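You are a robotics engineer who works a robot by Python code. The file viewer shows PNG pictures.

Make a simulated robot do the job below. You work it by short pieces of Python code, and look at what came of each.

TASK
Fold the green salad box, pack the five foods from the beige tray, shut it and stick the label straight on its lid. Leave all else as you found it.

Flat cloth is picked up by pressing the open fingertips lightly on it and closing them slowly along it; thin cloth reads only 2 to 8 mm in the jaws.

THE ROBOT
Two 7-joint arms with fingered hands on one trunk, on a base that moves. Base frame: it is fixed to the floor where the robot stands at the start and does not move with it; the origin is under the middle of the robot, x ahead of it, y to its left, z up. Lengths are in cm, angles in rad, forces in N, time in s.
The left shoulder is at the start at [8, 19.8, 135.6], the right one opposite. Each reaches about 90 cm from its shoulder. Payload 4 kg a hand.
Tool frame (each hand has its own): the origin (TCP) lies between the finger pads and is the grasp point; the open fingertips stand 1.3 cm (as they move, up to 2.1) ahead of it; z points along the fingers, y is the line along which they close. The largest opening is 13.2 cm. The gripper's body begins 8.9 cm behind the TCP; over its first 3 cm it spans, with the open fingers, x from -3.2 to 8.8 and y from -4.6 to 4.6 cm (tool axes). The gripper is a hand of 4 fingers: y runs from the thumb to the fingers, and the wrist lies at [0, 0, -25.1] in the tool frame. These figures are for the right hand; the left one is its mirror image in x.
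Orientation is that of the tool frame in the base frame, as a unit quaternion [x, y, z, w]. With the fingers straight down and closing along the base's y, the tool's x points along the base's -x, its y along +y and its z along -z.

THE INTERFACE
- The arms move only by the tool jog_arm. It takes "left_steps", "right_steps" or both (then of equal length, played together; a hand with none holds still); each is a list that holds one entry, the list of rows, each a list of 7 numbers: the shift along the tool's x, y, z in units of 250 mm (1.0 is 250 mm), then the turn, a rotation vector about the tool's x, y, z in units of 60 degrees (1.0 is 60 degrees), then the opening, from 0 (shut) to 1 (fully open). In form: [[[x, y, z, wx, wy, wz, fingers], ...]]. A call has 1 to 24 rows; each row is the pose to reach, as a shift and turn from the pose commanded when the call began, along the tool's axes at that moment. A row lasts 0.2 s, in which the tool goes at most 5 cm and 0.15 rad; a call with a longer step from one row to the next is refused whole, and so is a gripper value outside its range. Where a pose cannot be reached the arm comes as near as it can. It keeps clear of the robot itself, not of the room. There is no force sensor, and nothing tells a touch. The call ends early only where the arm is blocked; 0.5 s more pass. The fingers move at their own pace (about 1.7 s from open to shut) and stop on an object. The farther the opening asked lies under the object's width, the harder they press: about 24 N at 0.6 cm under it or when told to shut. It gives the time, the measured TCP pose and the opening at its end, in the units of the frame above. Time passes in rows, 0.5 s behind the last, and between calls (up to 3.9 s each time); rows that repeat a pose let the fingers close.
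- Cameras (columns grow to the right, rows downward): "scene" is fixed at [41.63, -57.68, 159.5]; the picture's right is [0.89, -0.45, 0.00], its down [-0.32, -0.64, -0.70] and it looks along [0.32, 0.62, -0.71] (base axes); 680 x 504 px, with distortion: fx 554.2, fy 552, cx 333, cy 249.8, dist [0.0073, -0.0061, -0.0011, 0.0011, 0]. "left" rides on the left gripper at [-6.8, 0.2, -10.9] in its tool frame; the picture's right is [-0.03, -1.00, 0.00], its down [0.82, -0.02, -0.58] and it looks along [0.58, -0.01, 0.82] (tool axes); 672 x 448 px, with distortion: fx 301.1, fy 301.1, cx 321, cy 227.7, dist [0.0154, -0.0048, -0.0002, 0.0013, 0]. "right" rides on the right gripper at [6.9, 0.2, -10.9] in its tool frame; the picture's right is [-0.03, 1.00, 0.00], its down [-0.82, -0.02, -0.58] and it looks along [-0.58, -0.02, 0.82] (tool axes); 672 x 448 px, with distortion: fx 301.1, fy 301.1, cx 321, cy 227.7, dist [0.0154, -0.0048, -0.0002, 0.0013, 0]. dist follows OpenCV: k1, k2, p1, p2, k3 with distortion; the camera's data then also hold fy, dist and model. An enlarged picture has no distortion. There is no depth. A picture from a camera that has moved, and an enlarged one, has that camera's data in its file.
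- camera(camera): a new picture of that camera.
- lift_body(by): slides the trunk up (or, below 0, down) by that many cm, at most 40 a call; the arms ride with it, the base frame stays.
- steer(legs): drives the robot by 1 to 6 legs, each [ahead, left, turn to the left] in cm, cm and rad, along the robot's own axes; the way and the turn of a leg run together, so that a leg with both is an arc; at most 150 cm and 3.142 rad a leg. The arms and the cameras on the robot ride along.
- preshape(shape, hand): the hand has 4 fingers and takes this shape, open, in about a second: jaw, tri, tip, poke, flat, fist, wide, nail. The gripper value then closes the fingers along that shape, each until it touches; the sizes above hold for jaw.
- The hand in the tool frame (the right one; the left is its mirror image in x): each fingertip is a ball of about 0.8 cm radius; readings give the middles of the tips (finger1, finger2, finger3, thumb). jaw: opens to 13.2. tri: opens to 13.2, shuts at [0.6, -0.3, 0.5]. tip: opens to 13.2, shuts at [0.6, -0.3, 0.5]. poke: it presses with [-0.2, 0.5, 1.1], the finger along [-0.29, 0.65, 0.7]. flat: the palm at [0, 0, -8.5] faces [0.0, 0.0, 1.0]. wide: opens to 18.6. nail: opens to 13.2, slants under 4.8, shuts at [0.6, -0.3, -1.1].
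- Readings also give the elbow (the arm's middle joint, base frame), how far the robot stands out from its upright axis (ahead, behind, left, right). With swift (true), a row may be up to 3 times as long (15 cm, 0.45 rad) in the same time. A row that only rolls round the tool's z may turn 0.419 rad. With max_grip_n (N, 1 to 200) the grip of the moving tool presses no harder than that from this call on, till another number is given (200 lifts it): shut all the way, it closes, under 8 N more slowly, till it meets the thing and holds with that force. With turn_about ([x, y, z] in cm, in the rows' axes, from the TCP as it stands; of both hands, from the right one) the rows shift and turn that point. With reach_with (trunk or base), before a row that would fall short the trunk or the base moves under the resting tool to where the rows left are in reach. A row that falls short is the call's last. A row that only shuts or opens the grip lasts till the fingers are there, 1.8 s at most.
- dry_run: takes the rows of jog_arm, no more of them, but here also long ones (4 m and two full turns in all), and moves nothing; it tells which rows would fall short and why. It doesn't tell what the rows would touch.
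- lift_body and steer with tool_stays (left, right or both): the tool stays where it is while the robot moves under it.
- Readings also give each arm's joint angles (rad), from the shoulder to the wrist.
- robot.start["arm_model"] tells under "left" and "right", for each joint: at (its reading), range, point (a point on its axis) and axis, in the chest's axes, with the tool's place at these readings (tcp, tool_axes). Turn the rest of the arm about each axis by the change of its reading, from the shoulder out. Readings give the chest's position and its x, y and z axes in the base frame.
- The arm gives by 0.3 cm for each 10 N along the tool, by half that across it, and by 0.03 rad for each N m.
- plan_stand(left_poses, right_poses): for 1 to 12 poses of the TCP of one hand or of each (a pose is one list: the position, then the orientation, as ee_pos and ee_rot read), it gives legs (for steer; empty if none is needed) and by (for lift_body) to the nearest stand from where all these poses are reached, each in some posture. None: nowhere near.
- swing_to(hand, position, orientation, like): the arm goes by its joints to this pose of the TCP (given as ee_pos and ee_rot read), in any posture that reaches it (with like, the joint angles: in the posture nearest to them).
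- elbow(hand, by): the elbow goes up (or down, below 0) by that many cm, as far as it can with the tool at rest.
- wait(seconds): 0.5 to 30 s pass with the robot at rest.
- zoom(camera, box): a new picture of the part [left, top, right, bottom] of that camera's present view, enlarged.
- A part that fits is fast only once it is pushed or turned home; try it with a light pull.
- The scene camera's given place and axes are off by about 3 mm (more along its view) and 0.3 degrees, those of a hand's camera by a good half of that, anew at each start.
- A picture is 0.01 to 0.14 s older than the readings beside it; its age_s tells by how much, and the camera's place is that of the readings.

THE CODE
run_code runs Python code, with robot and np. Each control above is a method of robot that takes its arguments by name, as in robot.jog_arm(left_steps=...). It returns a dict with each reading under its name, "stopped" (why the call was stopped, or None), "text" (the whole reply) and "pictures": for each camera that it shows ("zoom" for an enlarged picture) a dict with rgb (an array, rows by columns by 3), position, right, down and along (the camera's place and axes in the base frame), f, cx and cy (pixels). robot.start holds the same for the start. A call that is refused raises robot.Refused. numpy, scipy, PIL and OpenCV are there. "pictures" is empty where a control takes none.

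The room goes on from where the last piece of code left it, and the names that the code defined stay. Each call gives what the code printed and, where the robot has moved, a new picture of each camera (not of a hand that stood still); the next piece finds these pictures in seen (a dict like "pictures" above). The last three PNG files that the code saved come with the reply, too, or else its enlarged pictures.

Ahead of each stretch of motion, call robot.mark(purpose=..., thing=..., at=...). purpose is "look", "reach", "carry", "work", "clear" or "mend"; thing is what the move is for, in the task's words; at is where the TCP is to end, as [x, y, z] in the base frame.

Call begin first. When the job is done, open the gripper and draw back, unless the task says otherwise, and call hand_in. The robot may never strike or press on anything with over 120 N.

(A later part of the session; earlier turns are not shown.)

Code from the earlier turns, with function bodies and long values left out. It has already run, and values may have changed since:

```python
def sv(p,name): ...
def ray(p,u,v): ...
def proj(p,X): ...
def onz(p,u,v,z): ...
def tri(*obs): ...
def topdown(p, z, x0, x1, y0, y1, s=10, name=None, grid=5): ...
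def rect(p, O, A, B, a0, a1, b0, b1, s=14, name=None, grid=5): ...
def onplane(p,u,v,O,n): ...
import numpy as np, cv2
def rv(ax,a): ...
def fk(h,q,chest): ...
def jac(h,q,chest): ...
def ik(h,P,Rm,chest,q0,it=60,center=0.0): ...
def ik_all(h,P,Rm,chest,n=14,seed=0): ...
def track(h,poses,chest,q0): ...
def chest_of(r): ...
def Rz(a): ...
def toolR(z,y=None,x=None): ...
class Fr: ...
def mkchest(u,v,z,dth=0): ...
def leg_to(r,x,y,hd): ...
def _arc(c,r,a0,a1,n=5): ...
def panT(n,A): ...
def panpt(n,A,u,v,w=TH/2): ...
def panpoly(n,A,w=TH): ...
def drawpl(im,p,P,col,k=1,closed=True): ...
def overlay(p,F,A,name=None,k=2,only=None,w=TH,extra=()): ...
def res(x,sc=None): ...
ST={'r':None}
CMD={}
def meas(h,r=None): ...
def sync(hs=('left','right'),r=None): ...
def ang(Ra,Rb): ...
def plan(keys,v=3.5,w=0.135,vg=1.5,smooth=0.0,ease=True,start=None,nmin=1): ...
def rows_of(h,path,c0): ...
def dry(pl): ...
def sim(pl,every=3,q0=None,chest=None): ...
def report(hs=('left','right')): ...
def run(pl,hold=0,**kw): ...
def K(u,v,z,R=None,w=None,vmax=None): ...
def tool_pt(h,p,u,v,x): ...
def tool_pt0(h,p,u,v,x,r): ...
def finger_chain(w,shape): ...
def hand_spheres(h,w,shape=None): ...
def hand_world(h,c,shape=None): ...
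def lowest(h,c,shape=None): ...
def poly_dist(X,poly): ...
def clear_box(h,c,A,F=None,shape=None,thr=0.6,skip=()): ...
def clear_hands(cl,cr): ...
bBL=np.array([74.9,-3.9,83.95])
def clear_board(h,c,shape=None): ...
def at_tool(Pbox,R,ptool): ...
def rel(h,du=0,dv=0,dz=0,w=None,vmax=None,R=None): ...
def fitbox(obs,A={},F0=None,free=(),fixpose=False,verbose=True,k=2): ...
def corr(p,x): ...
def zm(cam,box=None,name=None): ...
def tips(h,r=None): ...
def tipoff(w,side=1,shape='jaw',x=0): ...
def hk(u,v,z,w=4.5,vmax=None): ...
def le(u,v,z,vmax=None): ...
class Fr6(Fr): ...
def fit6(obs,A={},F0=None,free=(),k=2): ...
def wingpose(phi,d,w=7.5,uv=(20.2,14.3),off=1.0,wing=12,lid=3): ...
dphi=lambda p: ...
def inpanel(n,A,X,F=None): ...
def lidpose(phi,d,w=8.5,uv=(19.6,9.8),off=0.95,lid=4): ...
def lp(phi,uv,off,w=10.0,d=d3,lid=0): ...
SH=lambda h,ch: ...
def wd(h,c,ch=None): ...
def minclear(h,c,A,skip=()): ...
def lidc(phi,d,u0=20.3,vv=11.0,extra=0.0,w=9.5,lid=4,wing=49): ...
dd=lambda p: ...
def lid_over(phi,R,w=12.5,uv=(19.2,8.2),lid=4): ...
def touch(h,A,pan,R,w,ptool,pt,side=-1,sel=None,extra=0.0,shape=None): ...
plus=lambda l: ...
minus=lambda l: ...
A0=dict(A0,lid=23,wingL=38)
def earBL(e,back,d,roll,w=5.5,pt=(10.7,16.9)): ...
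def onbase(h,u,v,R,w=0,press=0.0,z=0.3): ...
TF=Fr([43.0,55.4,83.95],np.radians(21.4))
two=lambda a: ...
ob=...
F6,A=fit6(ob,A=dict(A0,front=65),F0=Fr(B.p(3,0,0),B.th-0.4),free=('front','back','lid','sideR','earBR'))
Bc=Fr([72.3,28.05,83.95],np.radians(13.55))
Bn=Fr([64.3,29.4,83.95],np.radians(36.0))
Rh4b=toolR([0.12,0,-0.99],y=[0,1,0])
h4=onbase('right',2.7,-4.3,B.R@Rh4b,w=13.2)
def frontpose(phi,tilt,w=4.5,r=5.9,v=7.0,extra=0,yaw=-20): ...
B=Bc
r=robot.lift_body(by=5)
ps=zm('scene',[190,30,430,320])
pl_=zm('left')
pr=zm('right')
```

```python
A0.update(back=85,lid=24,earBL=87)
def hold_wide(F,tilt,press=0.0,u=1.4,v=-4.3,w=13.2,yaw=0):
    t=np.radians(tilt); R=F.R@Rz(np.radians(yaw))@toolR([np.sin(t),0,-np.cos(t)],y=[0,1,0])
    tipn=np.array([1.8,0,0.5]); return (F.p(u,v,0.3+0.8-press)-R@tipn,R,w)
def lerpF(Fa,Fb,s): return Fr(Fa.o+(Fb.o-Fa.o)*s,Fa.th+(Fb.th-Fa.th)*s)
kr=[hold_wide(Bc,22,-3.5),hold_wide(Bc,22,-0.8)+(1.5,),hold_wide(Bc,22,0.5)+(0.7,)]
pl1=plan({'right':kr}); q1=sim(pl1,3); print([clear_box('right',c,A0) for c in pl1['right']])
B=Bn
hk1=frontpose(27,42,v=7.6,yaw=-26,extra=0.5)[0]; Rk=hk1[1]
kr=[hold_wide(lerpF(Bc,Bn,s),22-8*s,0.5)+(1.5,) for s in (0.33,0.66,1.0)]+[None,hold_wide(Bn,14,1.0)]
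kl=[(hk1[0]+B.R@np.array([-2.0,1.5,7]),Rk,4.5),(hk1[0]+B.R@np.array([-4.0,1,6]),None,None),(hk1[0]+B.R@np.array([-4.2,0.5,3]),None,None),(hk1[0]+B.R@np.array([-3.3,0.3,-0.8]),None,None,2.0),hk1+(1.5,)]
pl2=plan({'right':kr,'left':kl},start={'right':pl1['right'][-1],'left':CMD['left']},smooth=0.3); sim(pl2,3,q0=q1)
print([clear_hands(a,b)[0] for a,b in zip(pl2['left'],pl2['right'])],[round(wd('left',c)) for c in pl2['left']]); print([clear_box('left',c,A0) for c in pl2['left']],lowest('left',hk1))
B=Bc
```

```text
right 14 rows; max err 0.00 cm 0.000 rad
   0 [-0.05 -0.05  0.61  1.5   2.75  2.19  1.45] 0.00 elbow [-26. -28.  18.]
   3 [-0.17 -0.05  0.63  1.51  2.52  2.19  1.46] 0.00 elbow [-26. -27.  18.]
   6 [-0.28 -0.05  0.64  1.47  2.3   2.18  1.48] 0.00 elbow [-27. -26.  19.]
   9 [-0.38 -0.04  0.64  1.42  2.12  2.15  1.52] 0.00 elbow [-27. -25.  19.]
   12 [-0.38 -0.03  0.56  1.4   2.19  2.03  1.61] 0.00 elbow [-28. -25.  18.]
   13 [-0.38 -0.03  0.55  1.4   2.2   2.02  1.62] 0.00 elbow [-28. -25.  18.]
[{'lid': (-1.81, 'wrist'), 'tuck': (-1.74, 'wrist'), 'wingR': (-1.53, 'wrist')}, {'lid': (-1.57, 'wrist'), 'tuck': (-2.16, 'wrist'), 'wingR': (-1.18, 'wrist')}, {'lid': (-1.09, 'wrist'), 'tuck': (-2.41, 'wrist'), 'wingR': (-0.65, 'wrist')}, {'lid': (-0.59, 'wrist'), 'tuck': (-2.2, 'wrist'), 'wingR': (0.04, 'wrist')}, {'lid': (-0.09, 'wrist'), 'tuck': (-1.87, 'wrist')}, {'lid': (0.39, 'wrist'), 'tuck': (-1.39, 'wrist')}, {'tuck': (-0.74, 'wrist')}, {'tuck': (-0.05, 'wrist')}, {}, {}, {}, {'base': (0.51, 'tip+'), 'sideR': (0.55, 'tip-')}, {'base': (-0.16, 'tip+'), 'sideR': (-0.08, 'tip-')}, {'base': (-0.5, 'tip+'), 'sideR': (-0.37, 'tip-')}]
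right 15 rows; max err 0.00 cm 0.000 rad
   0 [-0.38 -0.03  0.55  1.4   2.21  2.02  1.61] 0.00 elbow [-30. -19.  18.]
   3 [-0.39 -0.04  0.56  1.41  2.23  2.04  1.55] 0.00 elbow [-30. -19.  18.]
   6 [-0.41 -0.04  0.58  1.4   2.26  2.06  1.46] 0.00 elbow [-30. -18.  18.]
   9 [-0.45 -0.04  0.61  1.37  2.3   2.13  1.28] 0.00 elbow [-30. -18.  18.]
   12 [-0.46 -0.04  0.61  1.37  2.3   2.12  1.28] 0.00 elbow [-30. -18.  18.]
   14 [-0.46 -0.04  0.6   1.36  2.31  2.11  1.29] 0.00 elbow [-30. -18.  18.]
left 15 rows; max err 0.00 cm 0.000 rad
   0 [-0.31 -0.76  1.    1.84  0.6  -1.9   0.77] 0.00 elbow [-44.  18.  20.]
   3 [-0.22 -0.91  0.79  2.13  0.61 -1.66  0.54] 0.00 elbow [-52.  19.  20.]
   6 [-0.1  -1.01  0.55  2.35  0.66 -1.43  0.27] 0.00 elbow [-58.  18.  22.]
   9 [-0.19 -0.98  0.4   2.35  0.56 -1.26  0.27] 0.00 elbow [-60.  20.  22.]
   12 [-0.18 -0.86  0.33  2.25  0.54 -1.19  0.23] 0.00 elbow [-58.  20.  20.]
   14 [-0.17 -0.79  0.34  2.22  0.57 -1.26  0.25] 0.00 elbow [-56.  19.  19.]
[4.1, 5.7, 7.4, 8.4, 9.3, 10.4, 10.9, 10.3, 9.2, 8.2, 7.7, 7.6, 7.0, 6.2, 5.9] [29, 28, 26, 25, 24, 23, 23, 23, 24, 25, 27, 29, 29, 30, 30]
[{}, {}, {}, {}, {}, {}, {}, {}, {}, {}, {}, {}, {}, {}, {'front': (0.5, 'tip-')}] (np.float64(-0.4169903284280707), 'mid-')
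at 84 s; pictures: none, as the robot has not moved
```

```python
robot.mark(purpose='mend',thing='fold the box: take a wider hold on the base after it turned',at=pl1['right'][-1][0].tolist())
r=run(pl1)
B=Bn
kl=[(hk1[0]+B.R@np.array([0,1.5,6.5]),Rk,4.5),(hk1[0]+B.R@np.array([-3.0,1,4.5]),None,None),(hk1[0]+B.R@np.array([-3.8,0.5,1.0]),None,None),(hk1[0]+B.R@np.array([-3.6,0.3,-0.8]),None,None,2.0)]
kr=[hold_wide(lerpF(Bc,Bn,s),22-8*s,0.5)+(1.3,) for s in (0.33,0.66,1.0)]+[hold_wide(Bn,14,0.8)]
pl2=plan({'right':kr,'left':kl},smooth=0.3); t=dry(pl2); print(t)
if 'every row' in t:
    robot.mark(purpose='mend',thing='slide the blank back square',at=kr[-1][0].tolist())
    r=run(pl2)
ps=zm('scene',[190,30,430,320]); overlay(ps,B,A0,'a.png'); pl_=zm('left'); overlay(pl_,B,A0,'b.png'); pr=zm('right'); overlay(pr,B,A0,'c.png')
```

```text
["right joints allow a turn about the tool's z of: [1.396, -4.887]"]
left box [-14.02   6.83   9.22] meas-cmd [-0.15  0.02  0.1 ] rot [-0.22  0.09 -0.15] w 4.41 q [-0.33 -0.74  1.04  1.78  0.6  -1.94  0.81]
right box [ 2.92 -3.9   2.1 ] meas-cmd [0.04 0.4  0.36] rot [0.1  0.02 0.4 ] w 13.16 q [-0.38 -0.03  0.57  1.4   2.2   2.03  1.61]
t 86.9 chest [27.06, -1.16, 131.18] stopped None
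every row is in reach
left fingertips at the last pose, as now bent (base frame): [[50.5, 26.1, 89.2], [49.3, 29.5, 88.5], [45.2, 27.3, 84.5], [46.3, 23.9, 85.1]]
right fingertips at the last pose, as now bent (base frame): [[63.1, 32.7, 84.4], [66.0, 34.7, 85.2], [74.8, 22.7, 85.2], [72.0, 20.6, 84.2]]
["left joints allow a turn about the tool's z of: [3.142, -2.793]", "right joints allow a turn about the tool's z of: [1.745, -4.363]"]
left box [-14.3    7.22   2.07] meas-cmd [-0.07 -0.01  0.18] rot [-0.09 -0.01 -0.03] w 4.41 q [-0.2  -0.99  0.45  2.21  0.52 -1.13  0.22]
right box [ 3.04 -4.3   1.91] meas-cmd [ 0.02 -0.    0.69] rot [ 0.3  -0.35 -0.04] w 13.21 q [-0.45 -0.11  0.77  1.27  2.32  2.1   1.29]
t 90.0 chest [26.94, -1.26, 130.76] stopped None
at 90 s; pictures: scene, right, left, a.png, b.png, c.png
```

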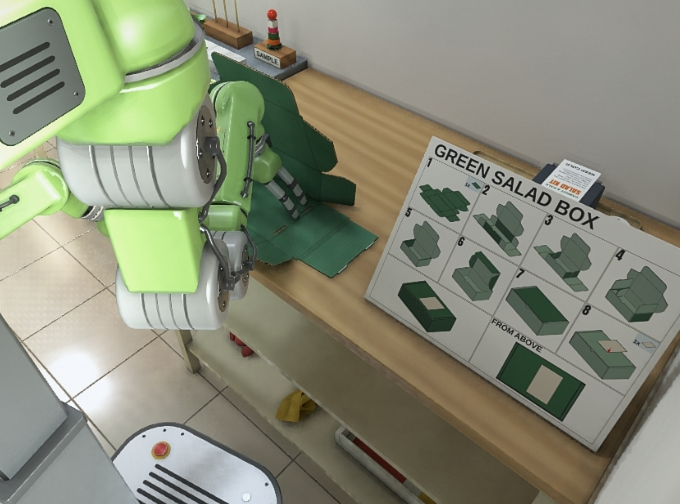

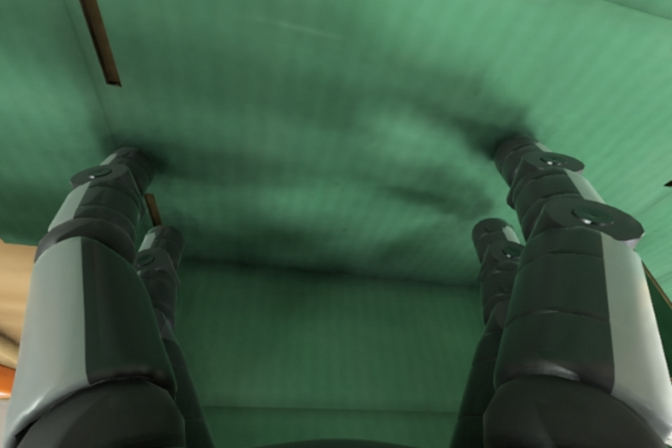

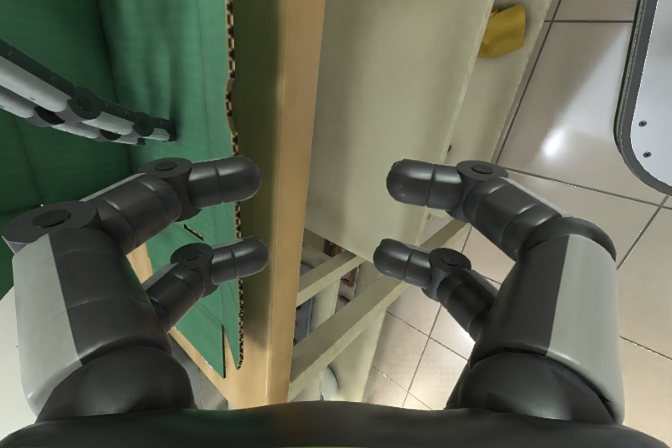

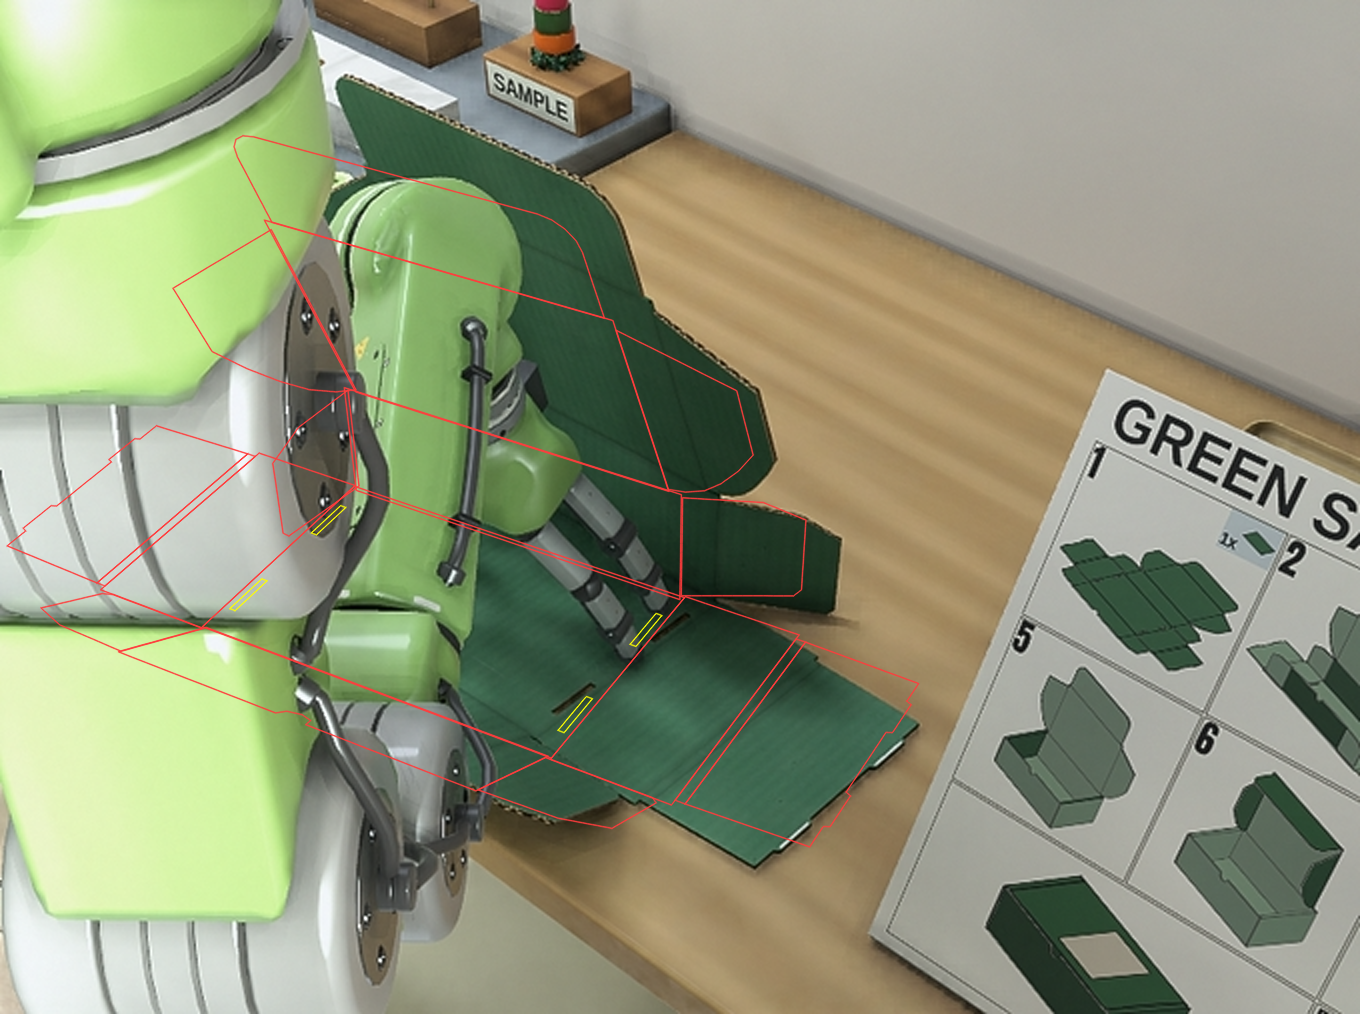

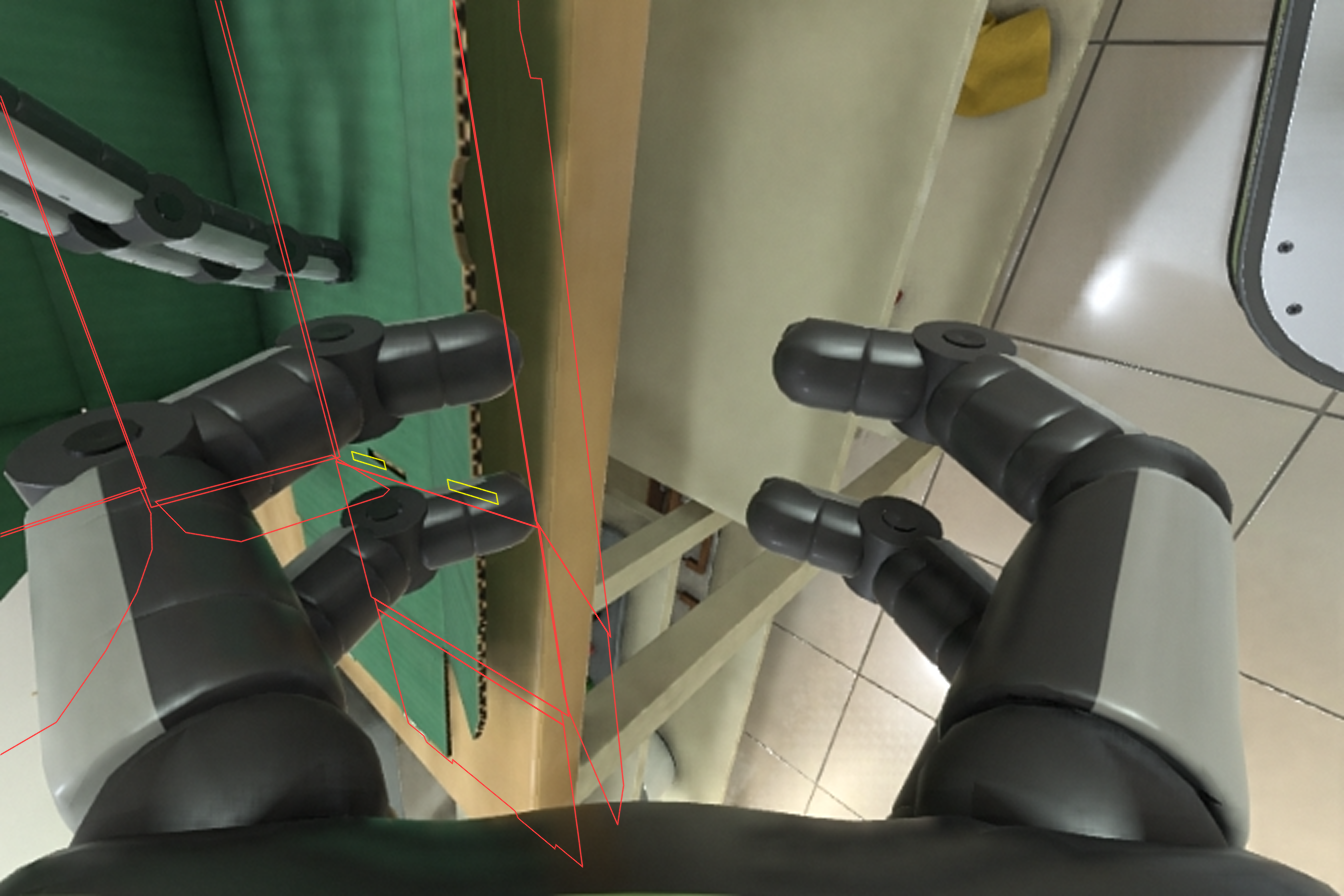

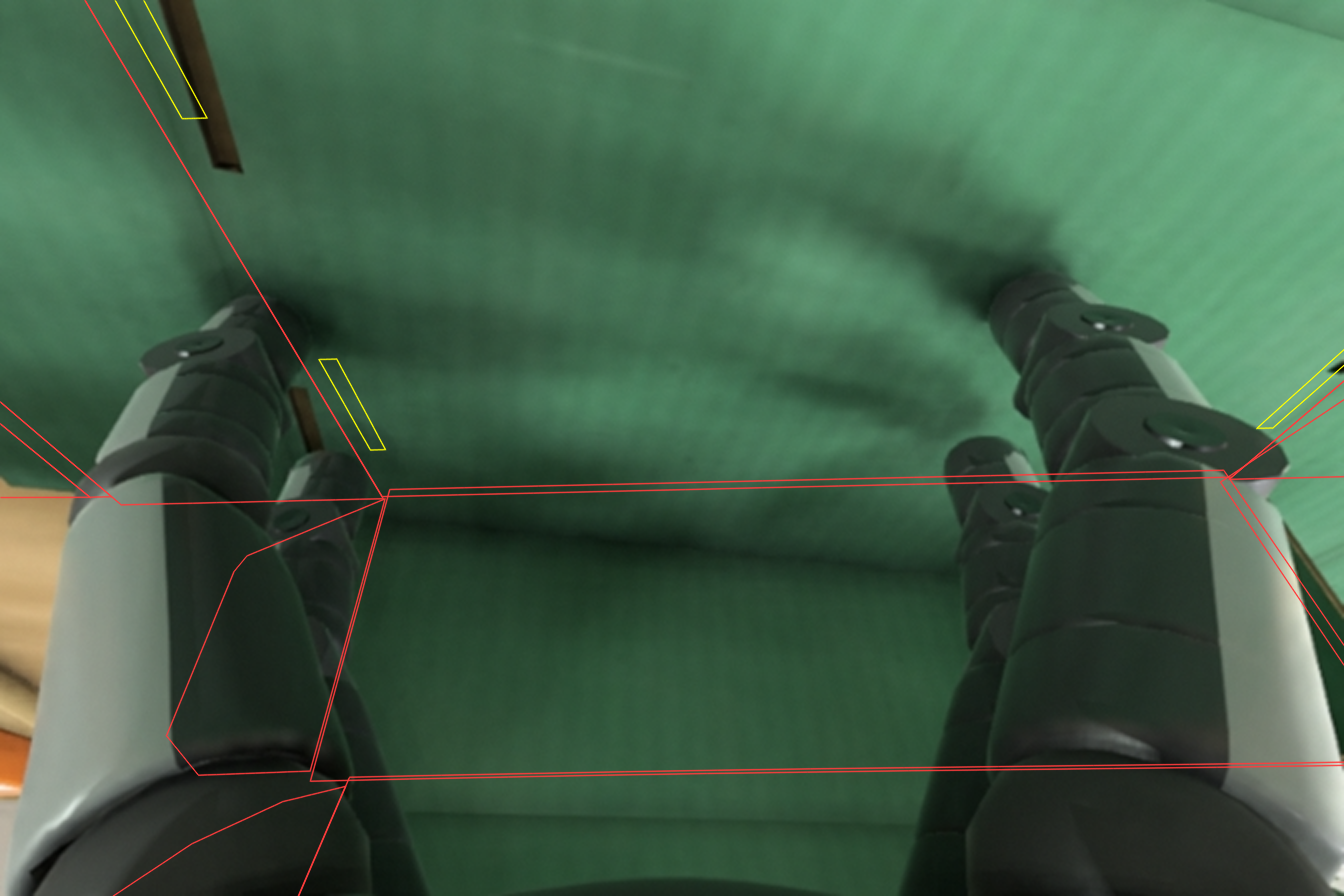

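```python
ob=[(pr,'base',(-2.5,-11.45),(228,170)),(pr,'base',(2.5,-11.45),(297,388)),(ps,'inR',(-7.1,-27.67),(755,865)),(ps,'inR',(7.1,-27.67),(918,724)),(ps,'earBR',(13.4,-19.05),(839,540)),(ps,'base',(-4.05,-11.45),(573,698)),(ps,'wingR',(27.1,-17.6),(757,392)),(ps,'wingR',(21.6,-17.6),(775,460)),(ps,'lid',(30.05,-11),(652,303)),
(pl_,'base',(-4.05,11.45),(388,466)),(pl_,'inL',(-7.1,27.67),(449,756)),(pl_,'earFL',(-13.4,19.05),(477,738)),(pl_,'front',(-15.1,1.0),(466,268))]
B2,A=fitbox(ob,A=A0,F0=Fr(Bn.o,np.radians(22)),free=('front','back','lid','earBR'))
print(B2.inv(tips('right')),TF.inv(B2.o)); overlay(pl_,B2,A,'a.png')
```

```text
pose [67.53 30.94 83.95] 22.48 deg in old frame [3.57 0.22 0.  ] {'front': np.float64(21.7), 'back': np.float64(87.6), 'lid': np.float64(16.2), 'earBR': np.float64(-32.4)} res [0.3  0.16 0.25 0.17 0.07 0.14 0.1  0.28 0.03 0.06 0.18 0.12 0.12]
[[ -2.89   3.14   0.91]
 [  0.42   3.96   1.91]
 [  3.86 -10.38   1.81]
 [  0.6  -11.35   0.88]] [ 13.91 -31.72   0.  ]
at 90 s; pictures: a.png
```

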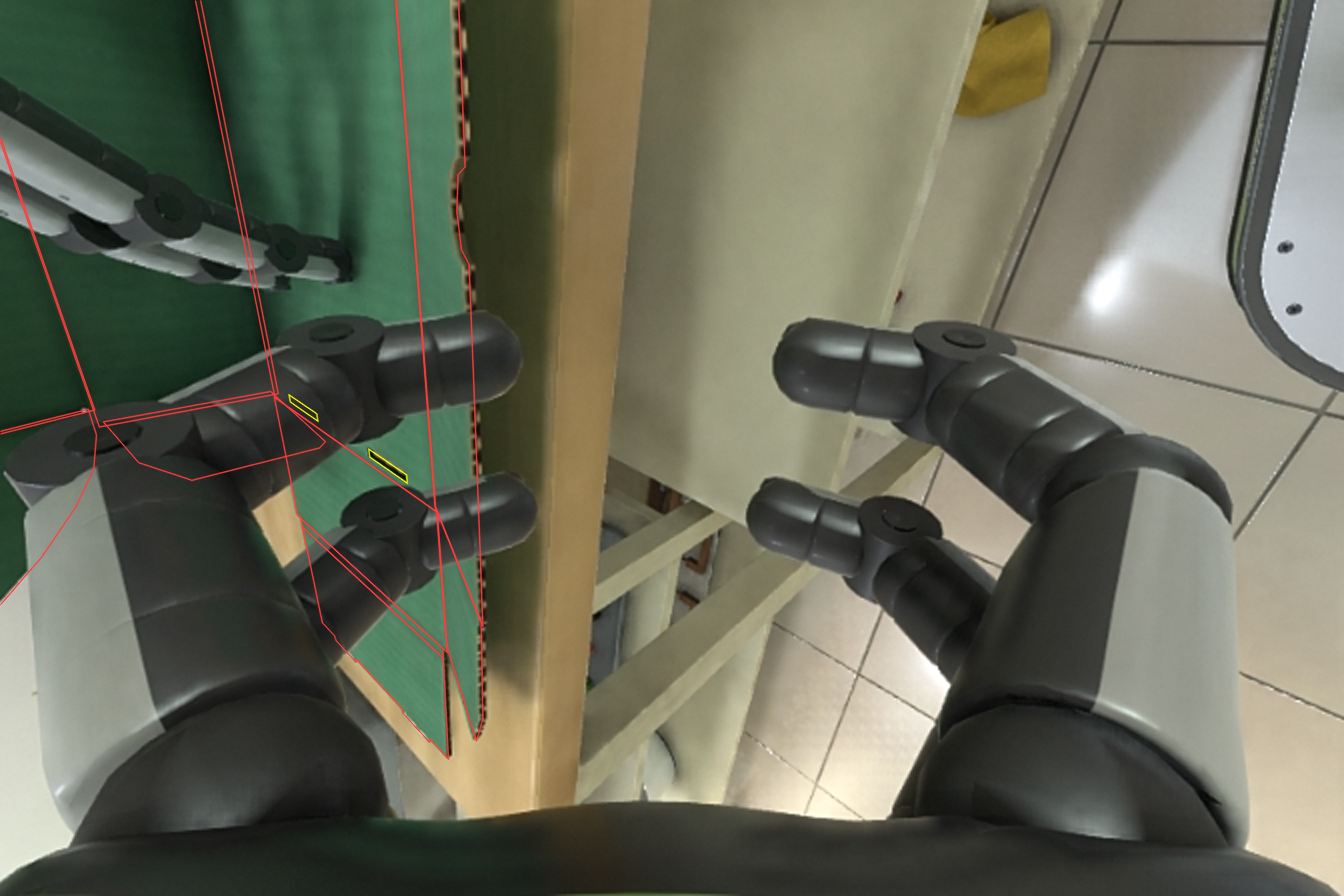

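```python
B=B2; A0=dict(A); A0['lid']=20
h5=hold_wide(B,14,1.15,u=1.3,v=-4.0)
seq=[(22,30,6.4),(35,32,6.1),(50,34,6.0),(65,35,6.0),(80,36,6.0),(95,36,6.0),(110,36,6.0),(125,36,5.9),(135,36,5.9),(143,36,5.9)]
arc=[]
for f,t,rr in seq:
    c,AA=frontpose(f,t,r=rr,v=7.5,yaw=-16); arc.append(c); print(f,clear_box('left',c,dict(AA,earFL=-45 if f>130 else 0),thr=1.2),round(lowest('left',c)[0],2),clear_hands(c,h5),round(wd('left',c),1),inpanel('front',AA,c[0]+np.array([tipoff(4.5,-1,x=s,shape='nail') for s in (-1.8,1.8)])@c[1].T).ravel())
print(clear_box('right',h5,dict(A0,front=143),thr=1.5),clear_board('right',h5))
hk=frontpose(22,30,r=6.4,v=7.5,yaw=-16,extra=0.1)[0]
pre=(hk[0]+B.R@np.array([-2.6,0,-0.2]),hk[1],4.5)
kl=[None,pre,None,hk+(1.2,)]; kr=[rel('right',dz=1.4),hold_wide(B,14,-0.9,u=1.3,v=-4.0),h5+(0.7,),None]
pl=plan({'left':kl,'right':kr}); q1=sim(pl,0); print(dry(pl)); print([(round(lowest('left',c)[0],1),clear_box('left',c,A0)) for c in pl['left']])
sim(plan({'left':arc},start={'left':hk}),4,q0=q1)
```

```text
22 {'front': (0.0, 'tip-')} 0.32 (5.1, 'mid+', 'cam') 33.4 [-14.39   5.73  -0.85 -13.71   9.27  -0.8 ]
35 {'front': (0.0, 'tip-')} 1.38 (5.0, 'mid+', 'cam') 32.9 [-14.08   5.73  -1.01 -13.42   9.27  -0.8 ]
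50 {'front': (0.0, 'tip-')} 2.52 (4.9, 'mid+', 'cam') 32.4 [-13.95   5.74  -1.18 -13.35   9.26  -0.8 ]
65 {'front': (0.0, 'tip-')} 3.54 (4.6, 'mid+', 'palm') 32.4 [-13.89   5.74  -1.33 -13.41   9.26  -0.8 ]
80 {'front': (0.0, 'tip-')} 4.27 (4.0, 'mid+', 'palm') 32.9 [-13.82   5.74  -1.44 -13.48   9.26  -0.8 ]
95 {'front': (0.0, 'tip-')} 4.67 (3.5, 'mid+', 'palm') 33.8 [-13.73   5.74  -1.51 -13.57   9.26  -0.8 ]
110 {'front': (0.0, 'tip-')} 4.67 (3.3, 'mid+', 'palm') 35.1 [-13.64   5.74  -1.53 -13.66   9.26  -0.8 ]
125 {'front': (0.0, 'tip-')} 4.16 (2.8, 'cam', 'wrist') 36.7 [-13.44   5.74  -1.49 -13.66   9.26  -0.8 ]
135 {'front': (0.0, 'tip-')} 3.65 (2.2, 'cam', 'wrist') 37.7 [-13.38   5.74  -1.45 -13.72   9.26  -0.8 ]
143 {'front': (0.0, 'tip-')} 3.12 (1.8, 'cam', 'wrist') 38.6 [-13.34   5.74  -1.39 -13.76   9.26  -0.8 ]
{'base': (-0.75, 'tip+'), 'front': (0.53, 'prox+'), 'lid': (0.28, 'wrist'), 'tuck': (-1.39, 'wrist'), 'earFR': (1.35, 'mid-'), 'sideR': (-0.25, 'tip-')} (23.0, 'tip-')
left 9 rows; max err 0.00 cm 0.000 rad
right 9 rows; max err 0.00 cm 0.000 rad
every row is in reach
left fingertips at the last pose, as now bent (base frame): [[57.3, 32.0, 88.9], [56.6, 35.5, 88.6], [51.4, 34.2, 85.5], [52.1, 30.6, 85.8]]
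right fingertips at the last pose, as now bent (base frame): [[67.1, 34.4, 83.9], [70.3, 35.8, 84.9], [76.0, 22.1, 84.8], [72.8, 20.7, 84.0]]
[(np.float64(-1.2), {}), (np.float64(-0.6), {'front': (0.57, 'tip+')}), (np.float64(-0.0), {}), (np.float64(0.0), {}), (np.float64(0.0), {}), (np.float64(0.0), {}), (np.float64(0.1), {}), (np.float64(0.2), {'front': (0.32, 'tip-')}), (np.float64(0.2), {'front': (0.07, 'tip-')})]
left 5 rows; max err 0.00 cm 0.000 rad
   0 [-0.08 -0.58  0.61  1.95  0.77 -1.76  0.25] 0.00 elbow [-52.   6.  16.]
   4 [-0.11 -0.31  0.61  1.72  0.77 -1.73  0.26] 0.00 elbow [-44.   7.  16.]
at 90 s; pictures: scene
```

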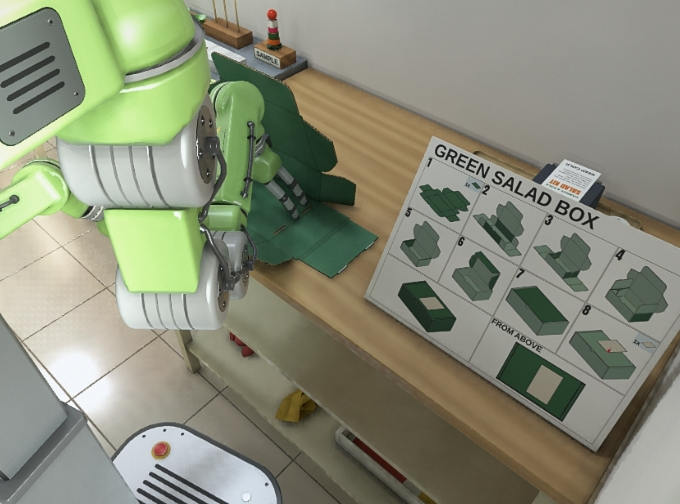

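```python
robot.mark(purpose='work',thing='fold the box: raise the front wall and crease it',at=arc[5][0].tolist())
pl=plan({'left':kl+[c+(1.3,) for c in arc[1:6]],'right':kr+[None]*5})
r=run(pl)
pl_=zm('left'); overlay(pl_,B,dict(A0,front=95),'a.png'); ps=zm('scene',[190,30,430,320]); overlay(ps,B,dict(A0,front=95),'b.png')
```

```text
["left joints allow a turn about the tool's z of: [3.316, -2.793]", "right joints allow a turn about the tool's z of: [1.571, -4.712]"]
left box [-5.63  6.9   7.43] meas-cmd [-0.27 -0.05  0.3 ] rot [-0.03  0.27 -0.11] w 4.39 q [-0.09 -0.54  0.77  1.83  0.81 -1.79  0.28]
right box [ 2.88 -3.72  1.74] meas-cmd [-0.05  0.28  0.87] rot [-0.07 -0.15 -0.41] w 13.21 q [-0.44  0.01  0.71  1.19  2.25  2.13  1.49]
t 93.5 chest [27.02, -1.24, 130.45] stopped None
at 93 s; pictures: scene, right, left, a.png, b.png
```

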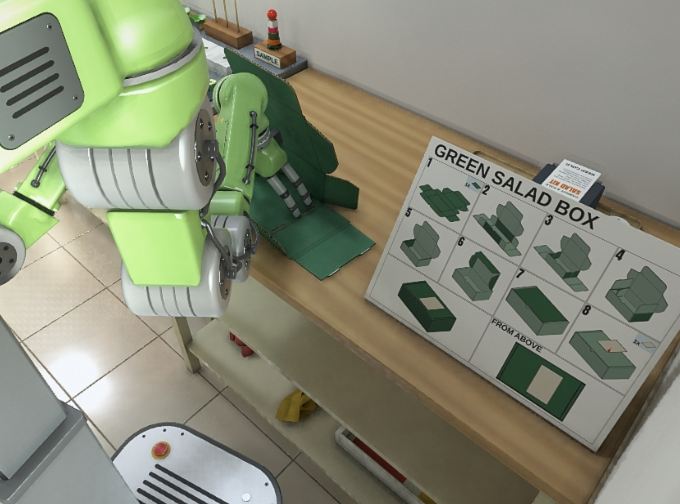

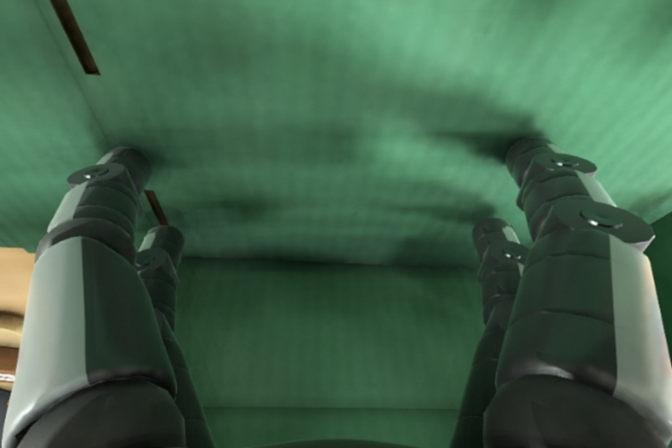

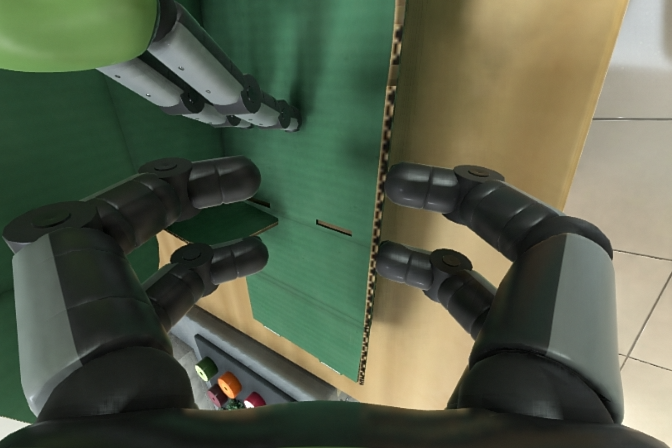

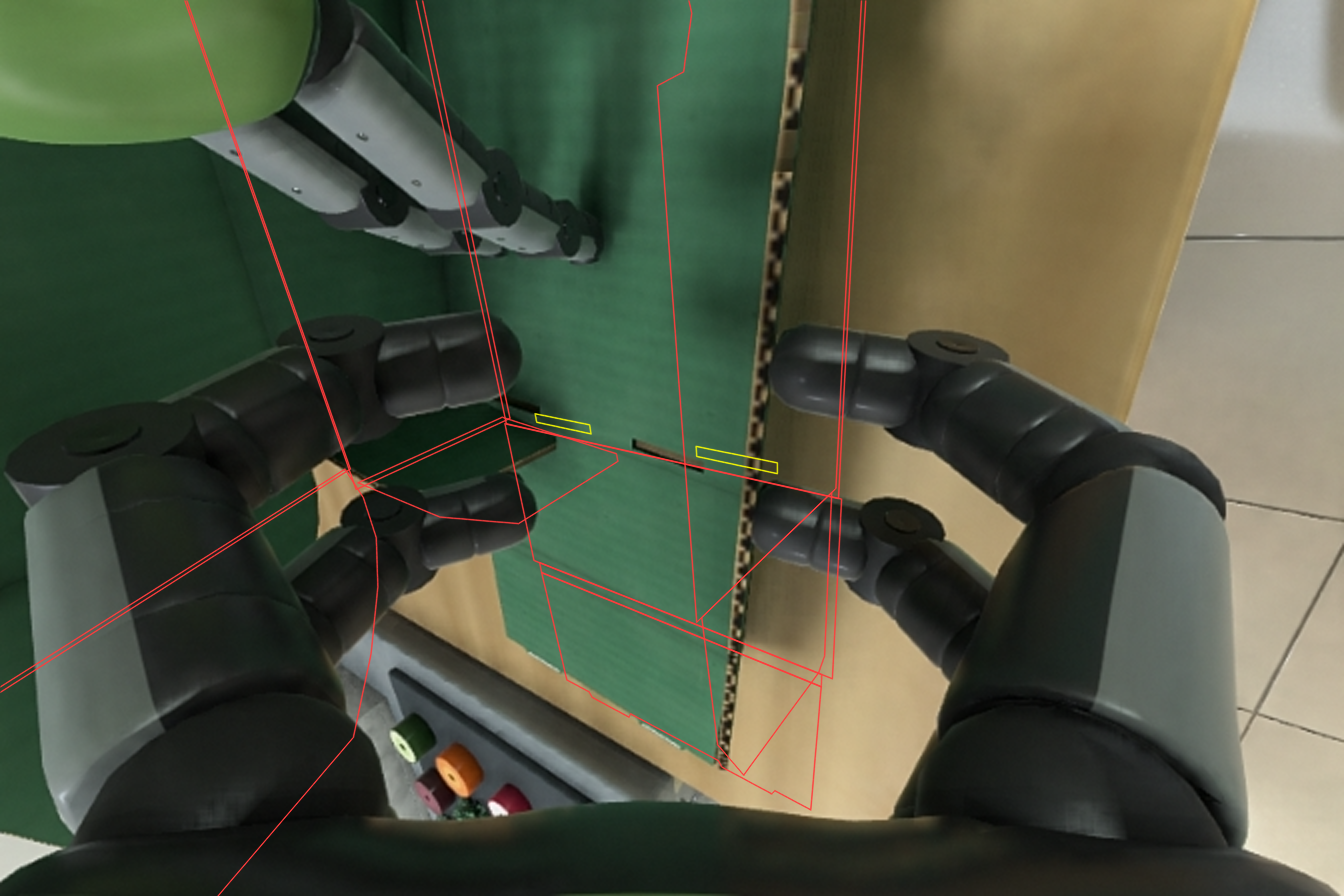

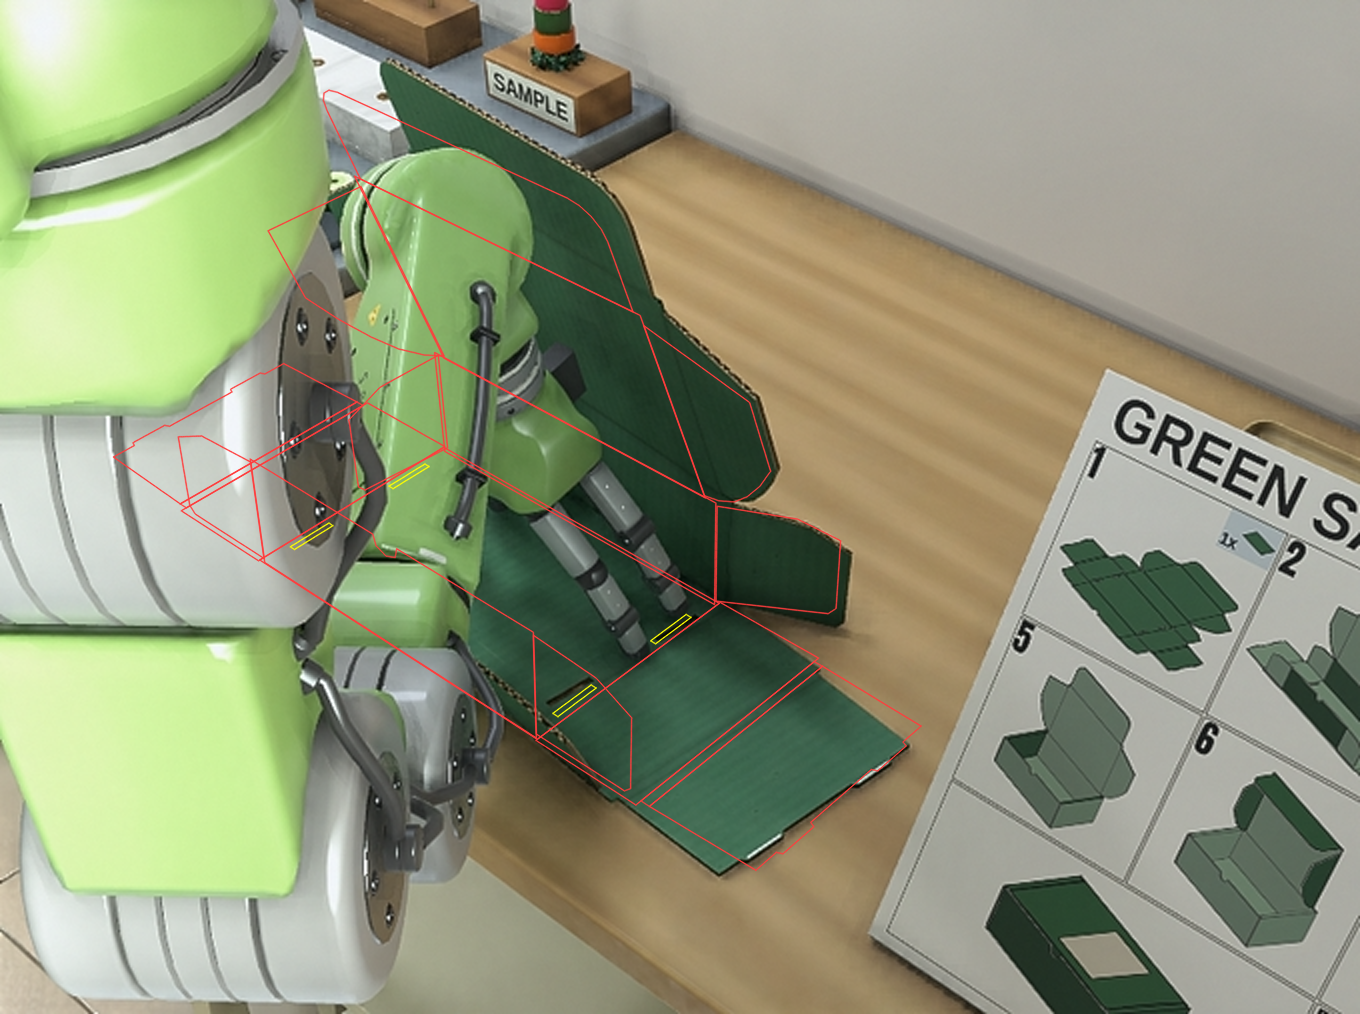

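```python
pr=zm('right')
ob=[(pr,'base',(-2.5,-11.45),(185,147)),(pr,'base',(2.5,-11.45),(298,381)),(ps,'inR',(-7.1,-27.67),(719,872)),(ps,'inR',(7.1,-27.67),(908,744)),(ps,'earBR',(13.4,-19.05),(851,553)),(ps,'base',(-4.05,-11.45),(568,691)),(ps,'wingR',(27.1,-17.6),(758,395)),(ps,'wingR',(21.6,-17.6),(778,466)),(ps,'lid',(30.05,-11),(660,303)),
(pl_,'base',(-4.05,11.45),(668,455)),(pl_,'inL',(7.1,27.67),(507,636)),(pl_,'front',(-15.1,1.0,0.15),(784,175)),(pl_,'front',(-15.1,-1.0,0.15),(797,50))]
B2,A=fitbox(ob,A=dict(A0,front=70),free=('front','back','lid','earBR'))
F6,A6=fit6(ob,A=A,F0=B2,free=('front','back','lid','earBR'))
print(B2.inv(tips('right')),TF.inv(B2.o)); print(inpanel('front',A,tips('left'),B2)); overlay(pl_,B2,A,'a.png'); print(ST['r']['left_fingertips'],ST['r']['right_fingertips'])
```

```text
pose [68.88 31.76 83.95] 15.66 deg in old frame [1.56 0.23 0.  ] {'front': np.float64(67.8), 'back': np.float64(84.4), 'lid': np.float64(20.2), 'earBR': np.float64(-33.2)} res [0.41 0.24 0.27 0.11 0.   0.07 0.13 0.28 0.1  0.21 0.19 0.06 0.56]
pose [68.88 31.69 83.98] yaw,pitch,roll [15.48  0.23 -0.65] in old frame [-0.02 -0.06  0.03] {'front': 68.1, 'back': 81.2, 'lid': 24.7, 'earBR': -30.9} res [0.21 0.06 0.24 0.08 0.1  0.08 0.07 0.09 0.18 0.1  0.11 0.11 0.48]
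[[ -0.68   3.84   0.92]
 [  2.74   3.79   1.69]
 [  4.39 -10.86   1.68]
 [  0.97 -11.58   0.72]] [ 15.47 -31.46   0.  ]
[[-16.43   3.99   5.3 ]
 [-15.98   7.58   5.54]
 [-14.85   7.8   -0.49]
 [-15.04   4.25  -0.59]]
[[-1.81, 3.08, -1.1], [1.81, 3.12, -0.95], [1.85, -3.02, -1.25], [-1.71, -2.98, -1.11]] [[1.74, 7.83, 0.4], [-1.74, 7.4, 0.48], [-1.73, -7.34, 0.51], [1.87, -7.67, 0.59]]
at 93 s; pictures: a.png
```

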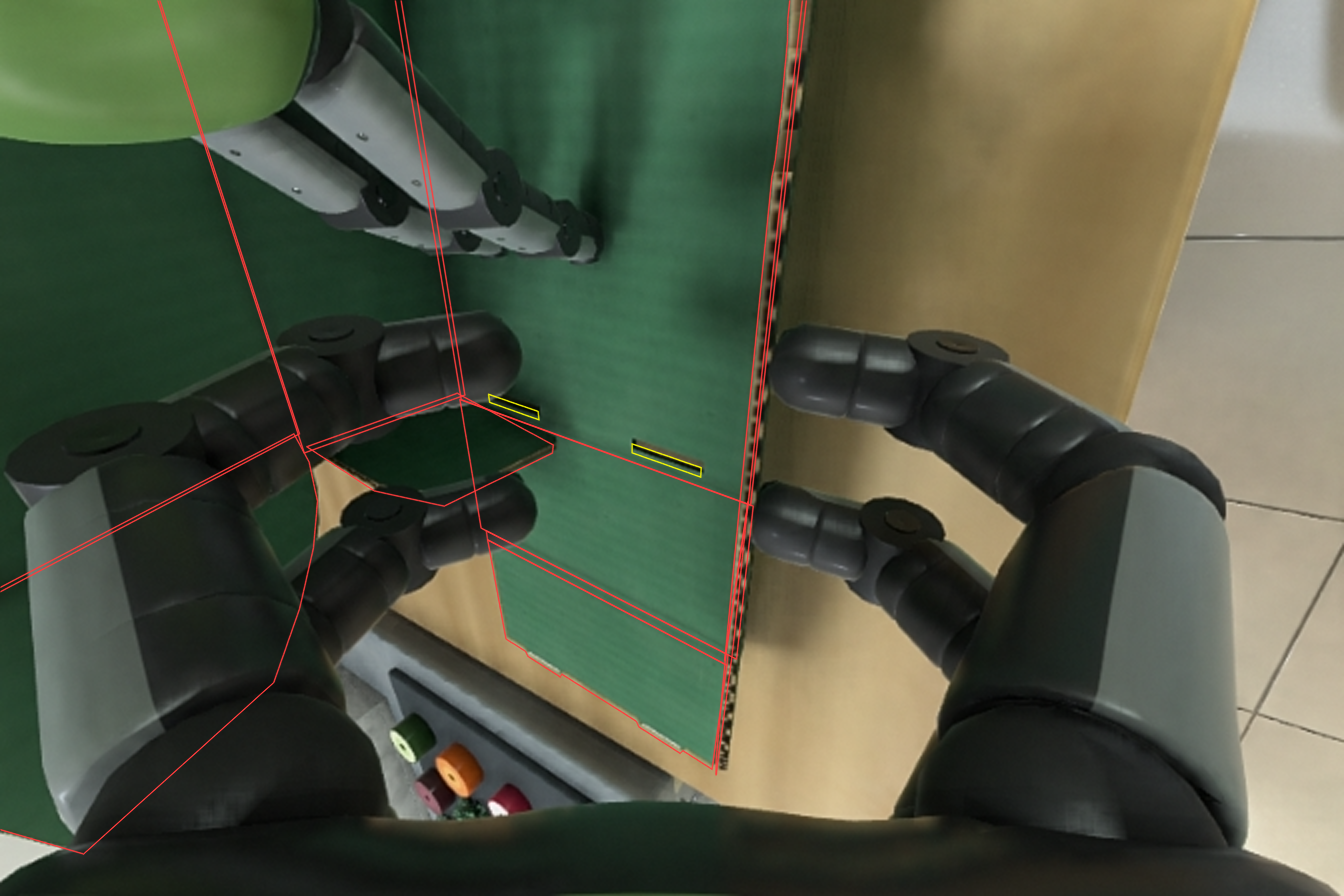

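```python
B=B2; A0=dict(A,back=83,lid=22)
sync(('left',))
def biased(c,deg):
    R=B.R@rv([1,0,0],np.radians(-deg))@B.R.T; return (c[0],R@c[1],c[2])
h6=biased(hold_wide(B,13,1.6,u=1.6,v=-4.0),1.0)
seq=[(50,34,6.0),(65,35,5.9),(80,36,5.8),(95,36,5.8),(110,36,5.8),(125,36,5.8),(134,36,5.8),(141,36,5.8)]
arc=[]
for f,t,rr in seq:
    c,AA=frontpose(f,t,r=rr,v=7.6,yaw=-13); arc.append(c); print(f,clear_hands(c,h6),end=' ')
print(clear_box('right',h6,dict(A0,front=141),thr=1.5))
kl=[frontpose(55,35,r=6.6,v=7.0,yaw=-11)[0],frontpose(34,33,r=6.2,v=7.5,yaw=-13)[0],None,None,None]+[c+(1.3,) for c in arc[:5]]
kr=[None,None,rel('right',dz=1.5),hold_wide(B,13,-0.6,u=1.6,v=-4.0),h6+(0.7,)]+[None]*5
pl=plan({'left':kl,'right':kr},v=2); sim(pl,0); t=dry(pl); print(t)
robot.mark(purpose='work',thing='fold the box: raise the front wall and crease it',at=arc[4][0].tolist())
if 'every row' in t: r=run(pl)
pl_=zm('left'); overlay(pl_,B,dict(A0,front=110),'a.png'); ps=zm('scene',[190,30,430,320]); overlay(ps,B,dict(A0,front=110),'b.png')
```

```text
50 (4.8, 'mid+', 'cam') 65 (4.7, 'mid+', 'palm') 80 (4.0, 'mid+', 'palm') 95 (3.4, 'mid+', 'palm') 110 (3.2, 'mid+', 'palm') 125 (2.9, 'cam', 'wrist') 134 (2.4, 'cam', 'wrist') 141 (2.0, 'cam', 'wrist') {'base': (-0.92, 'tip+'), 'front': (0.88, 'prox+'), 'lid': (0.92, 'wrist'), 'tuck': (-0.54, 'wrist'), 'sideR': (-0.22, 'tip-')}
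left 15 rows; max err 0.00 cm 0.000 rad
right 15 rows; max err 0.00 cm 0.000 rad
every row is in reach
left fingertips at the last pose, as now bent (base frame): [[65.5, 36.1, 93.6], [65.3, 39.7, 93.4], [60.3, 39.1, 90.0], [60.7, 35.5, 90.0]]
right fingertips at the last pose, as now bent (base frame): [[69.0, 35.6, 83.5], [72.5, 36.3, 84.2], [76.5, 22.0, 84.4], [73.1, 20.8, 83.6]]
["left joints allow a turn about the tool's z of: [3.142, -2.967]", "right joints allow a turn about the tool's z of: [1.396, -4.887]"]
left box [-3.78  7.18  7.05] meas-cmd [0.01 0.09 0.12] rot [0.03 0.18 0.19] w 4.32 q [-0.06 -0.39  0.76  1.67  0.86 -1.79  0.16]
right box [ 3.29 -3.77  1.82] meas-cmd [0.05 0.23 1.43] rot [ 0.61  0.54 -0.44] w 13.2 q [-0.42  0.1   0.67  1.11  2.24  2.15  1.58]
t 97.0 chest [26.93, -1.25, 130.42] stopped None
at 97 s; pictures: scene, right, left, a.png, b.png
```

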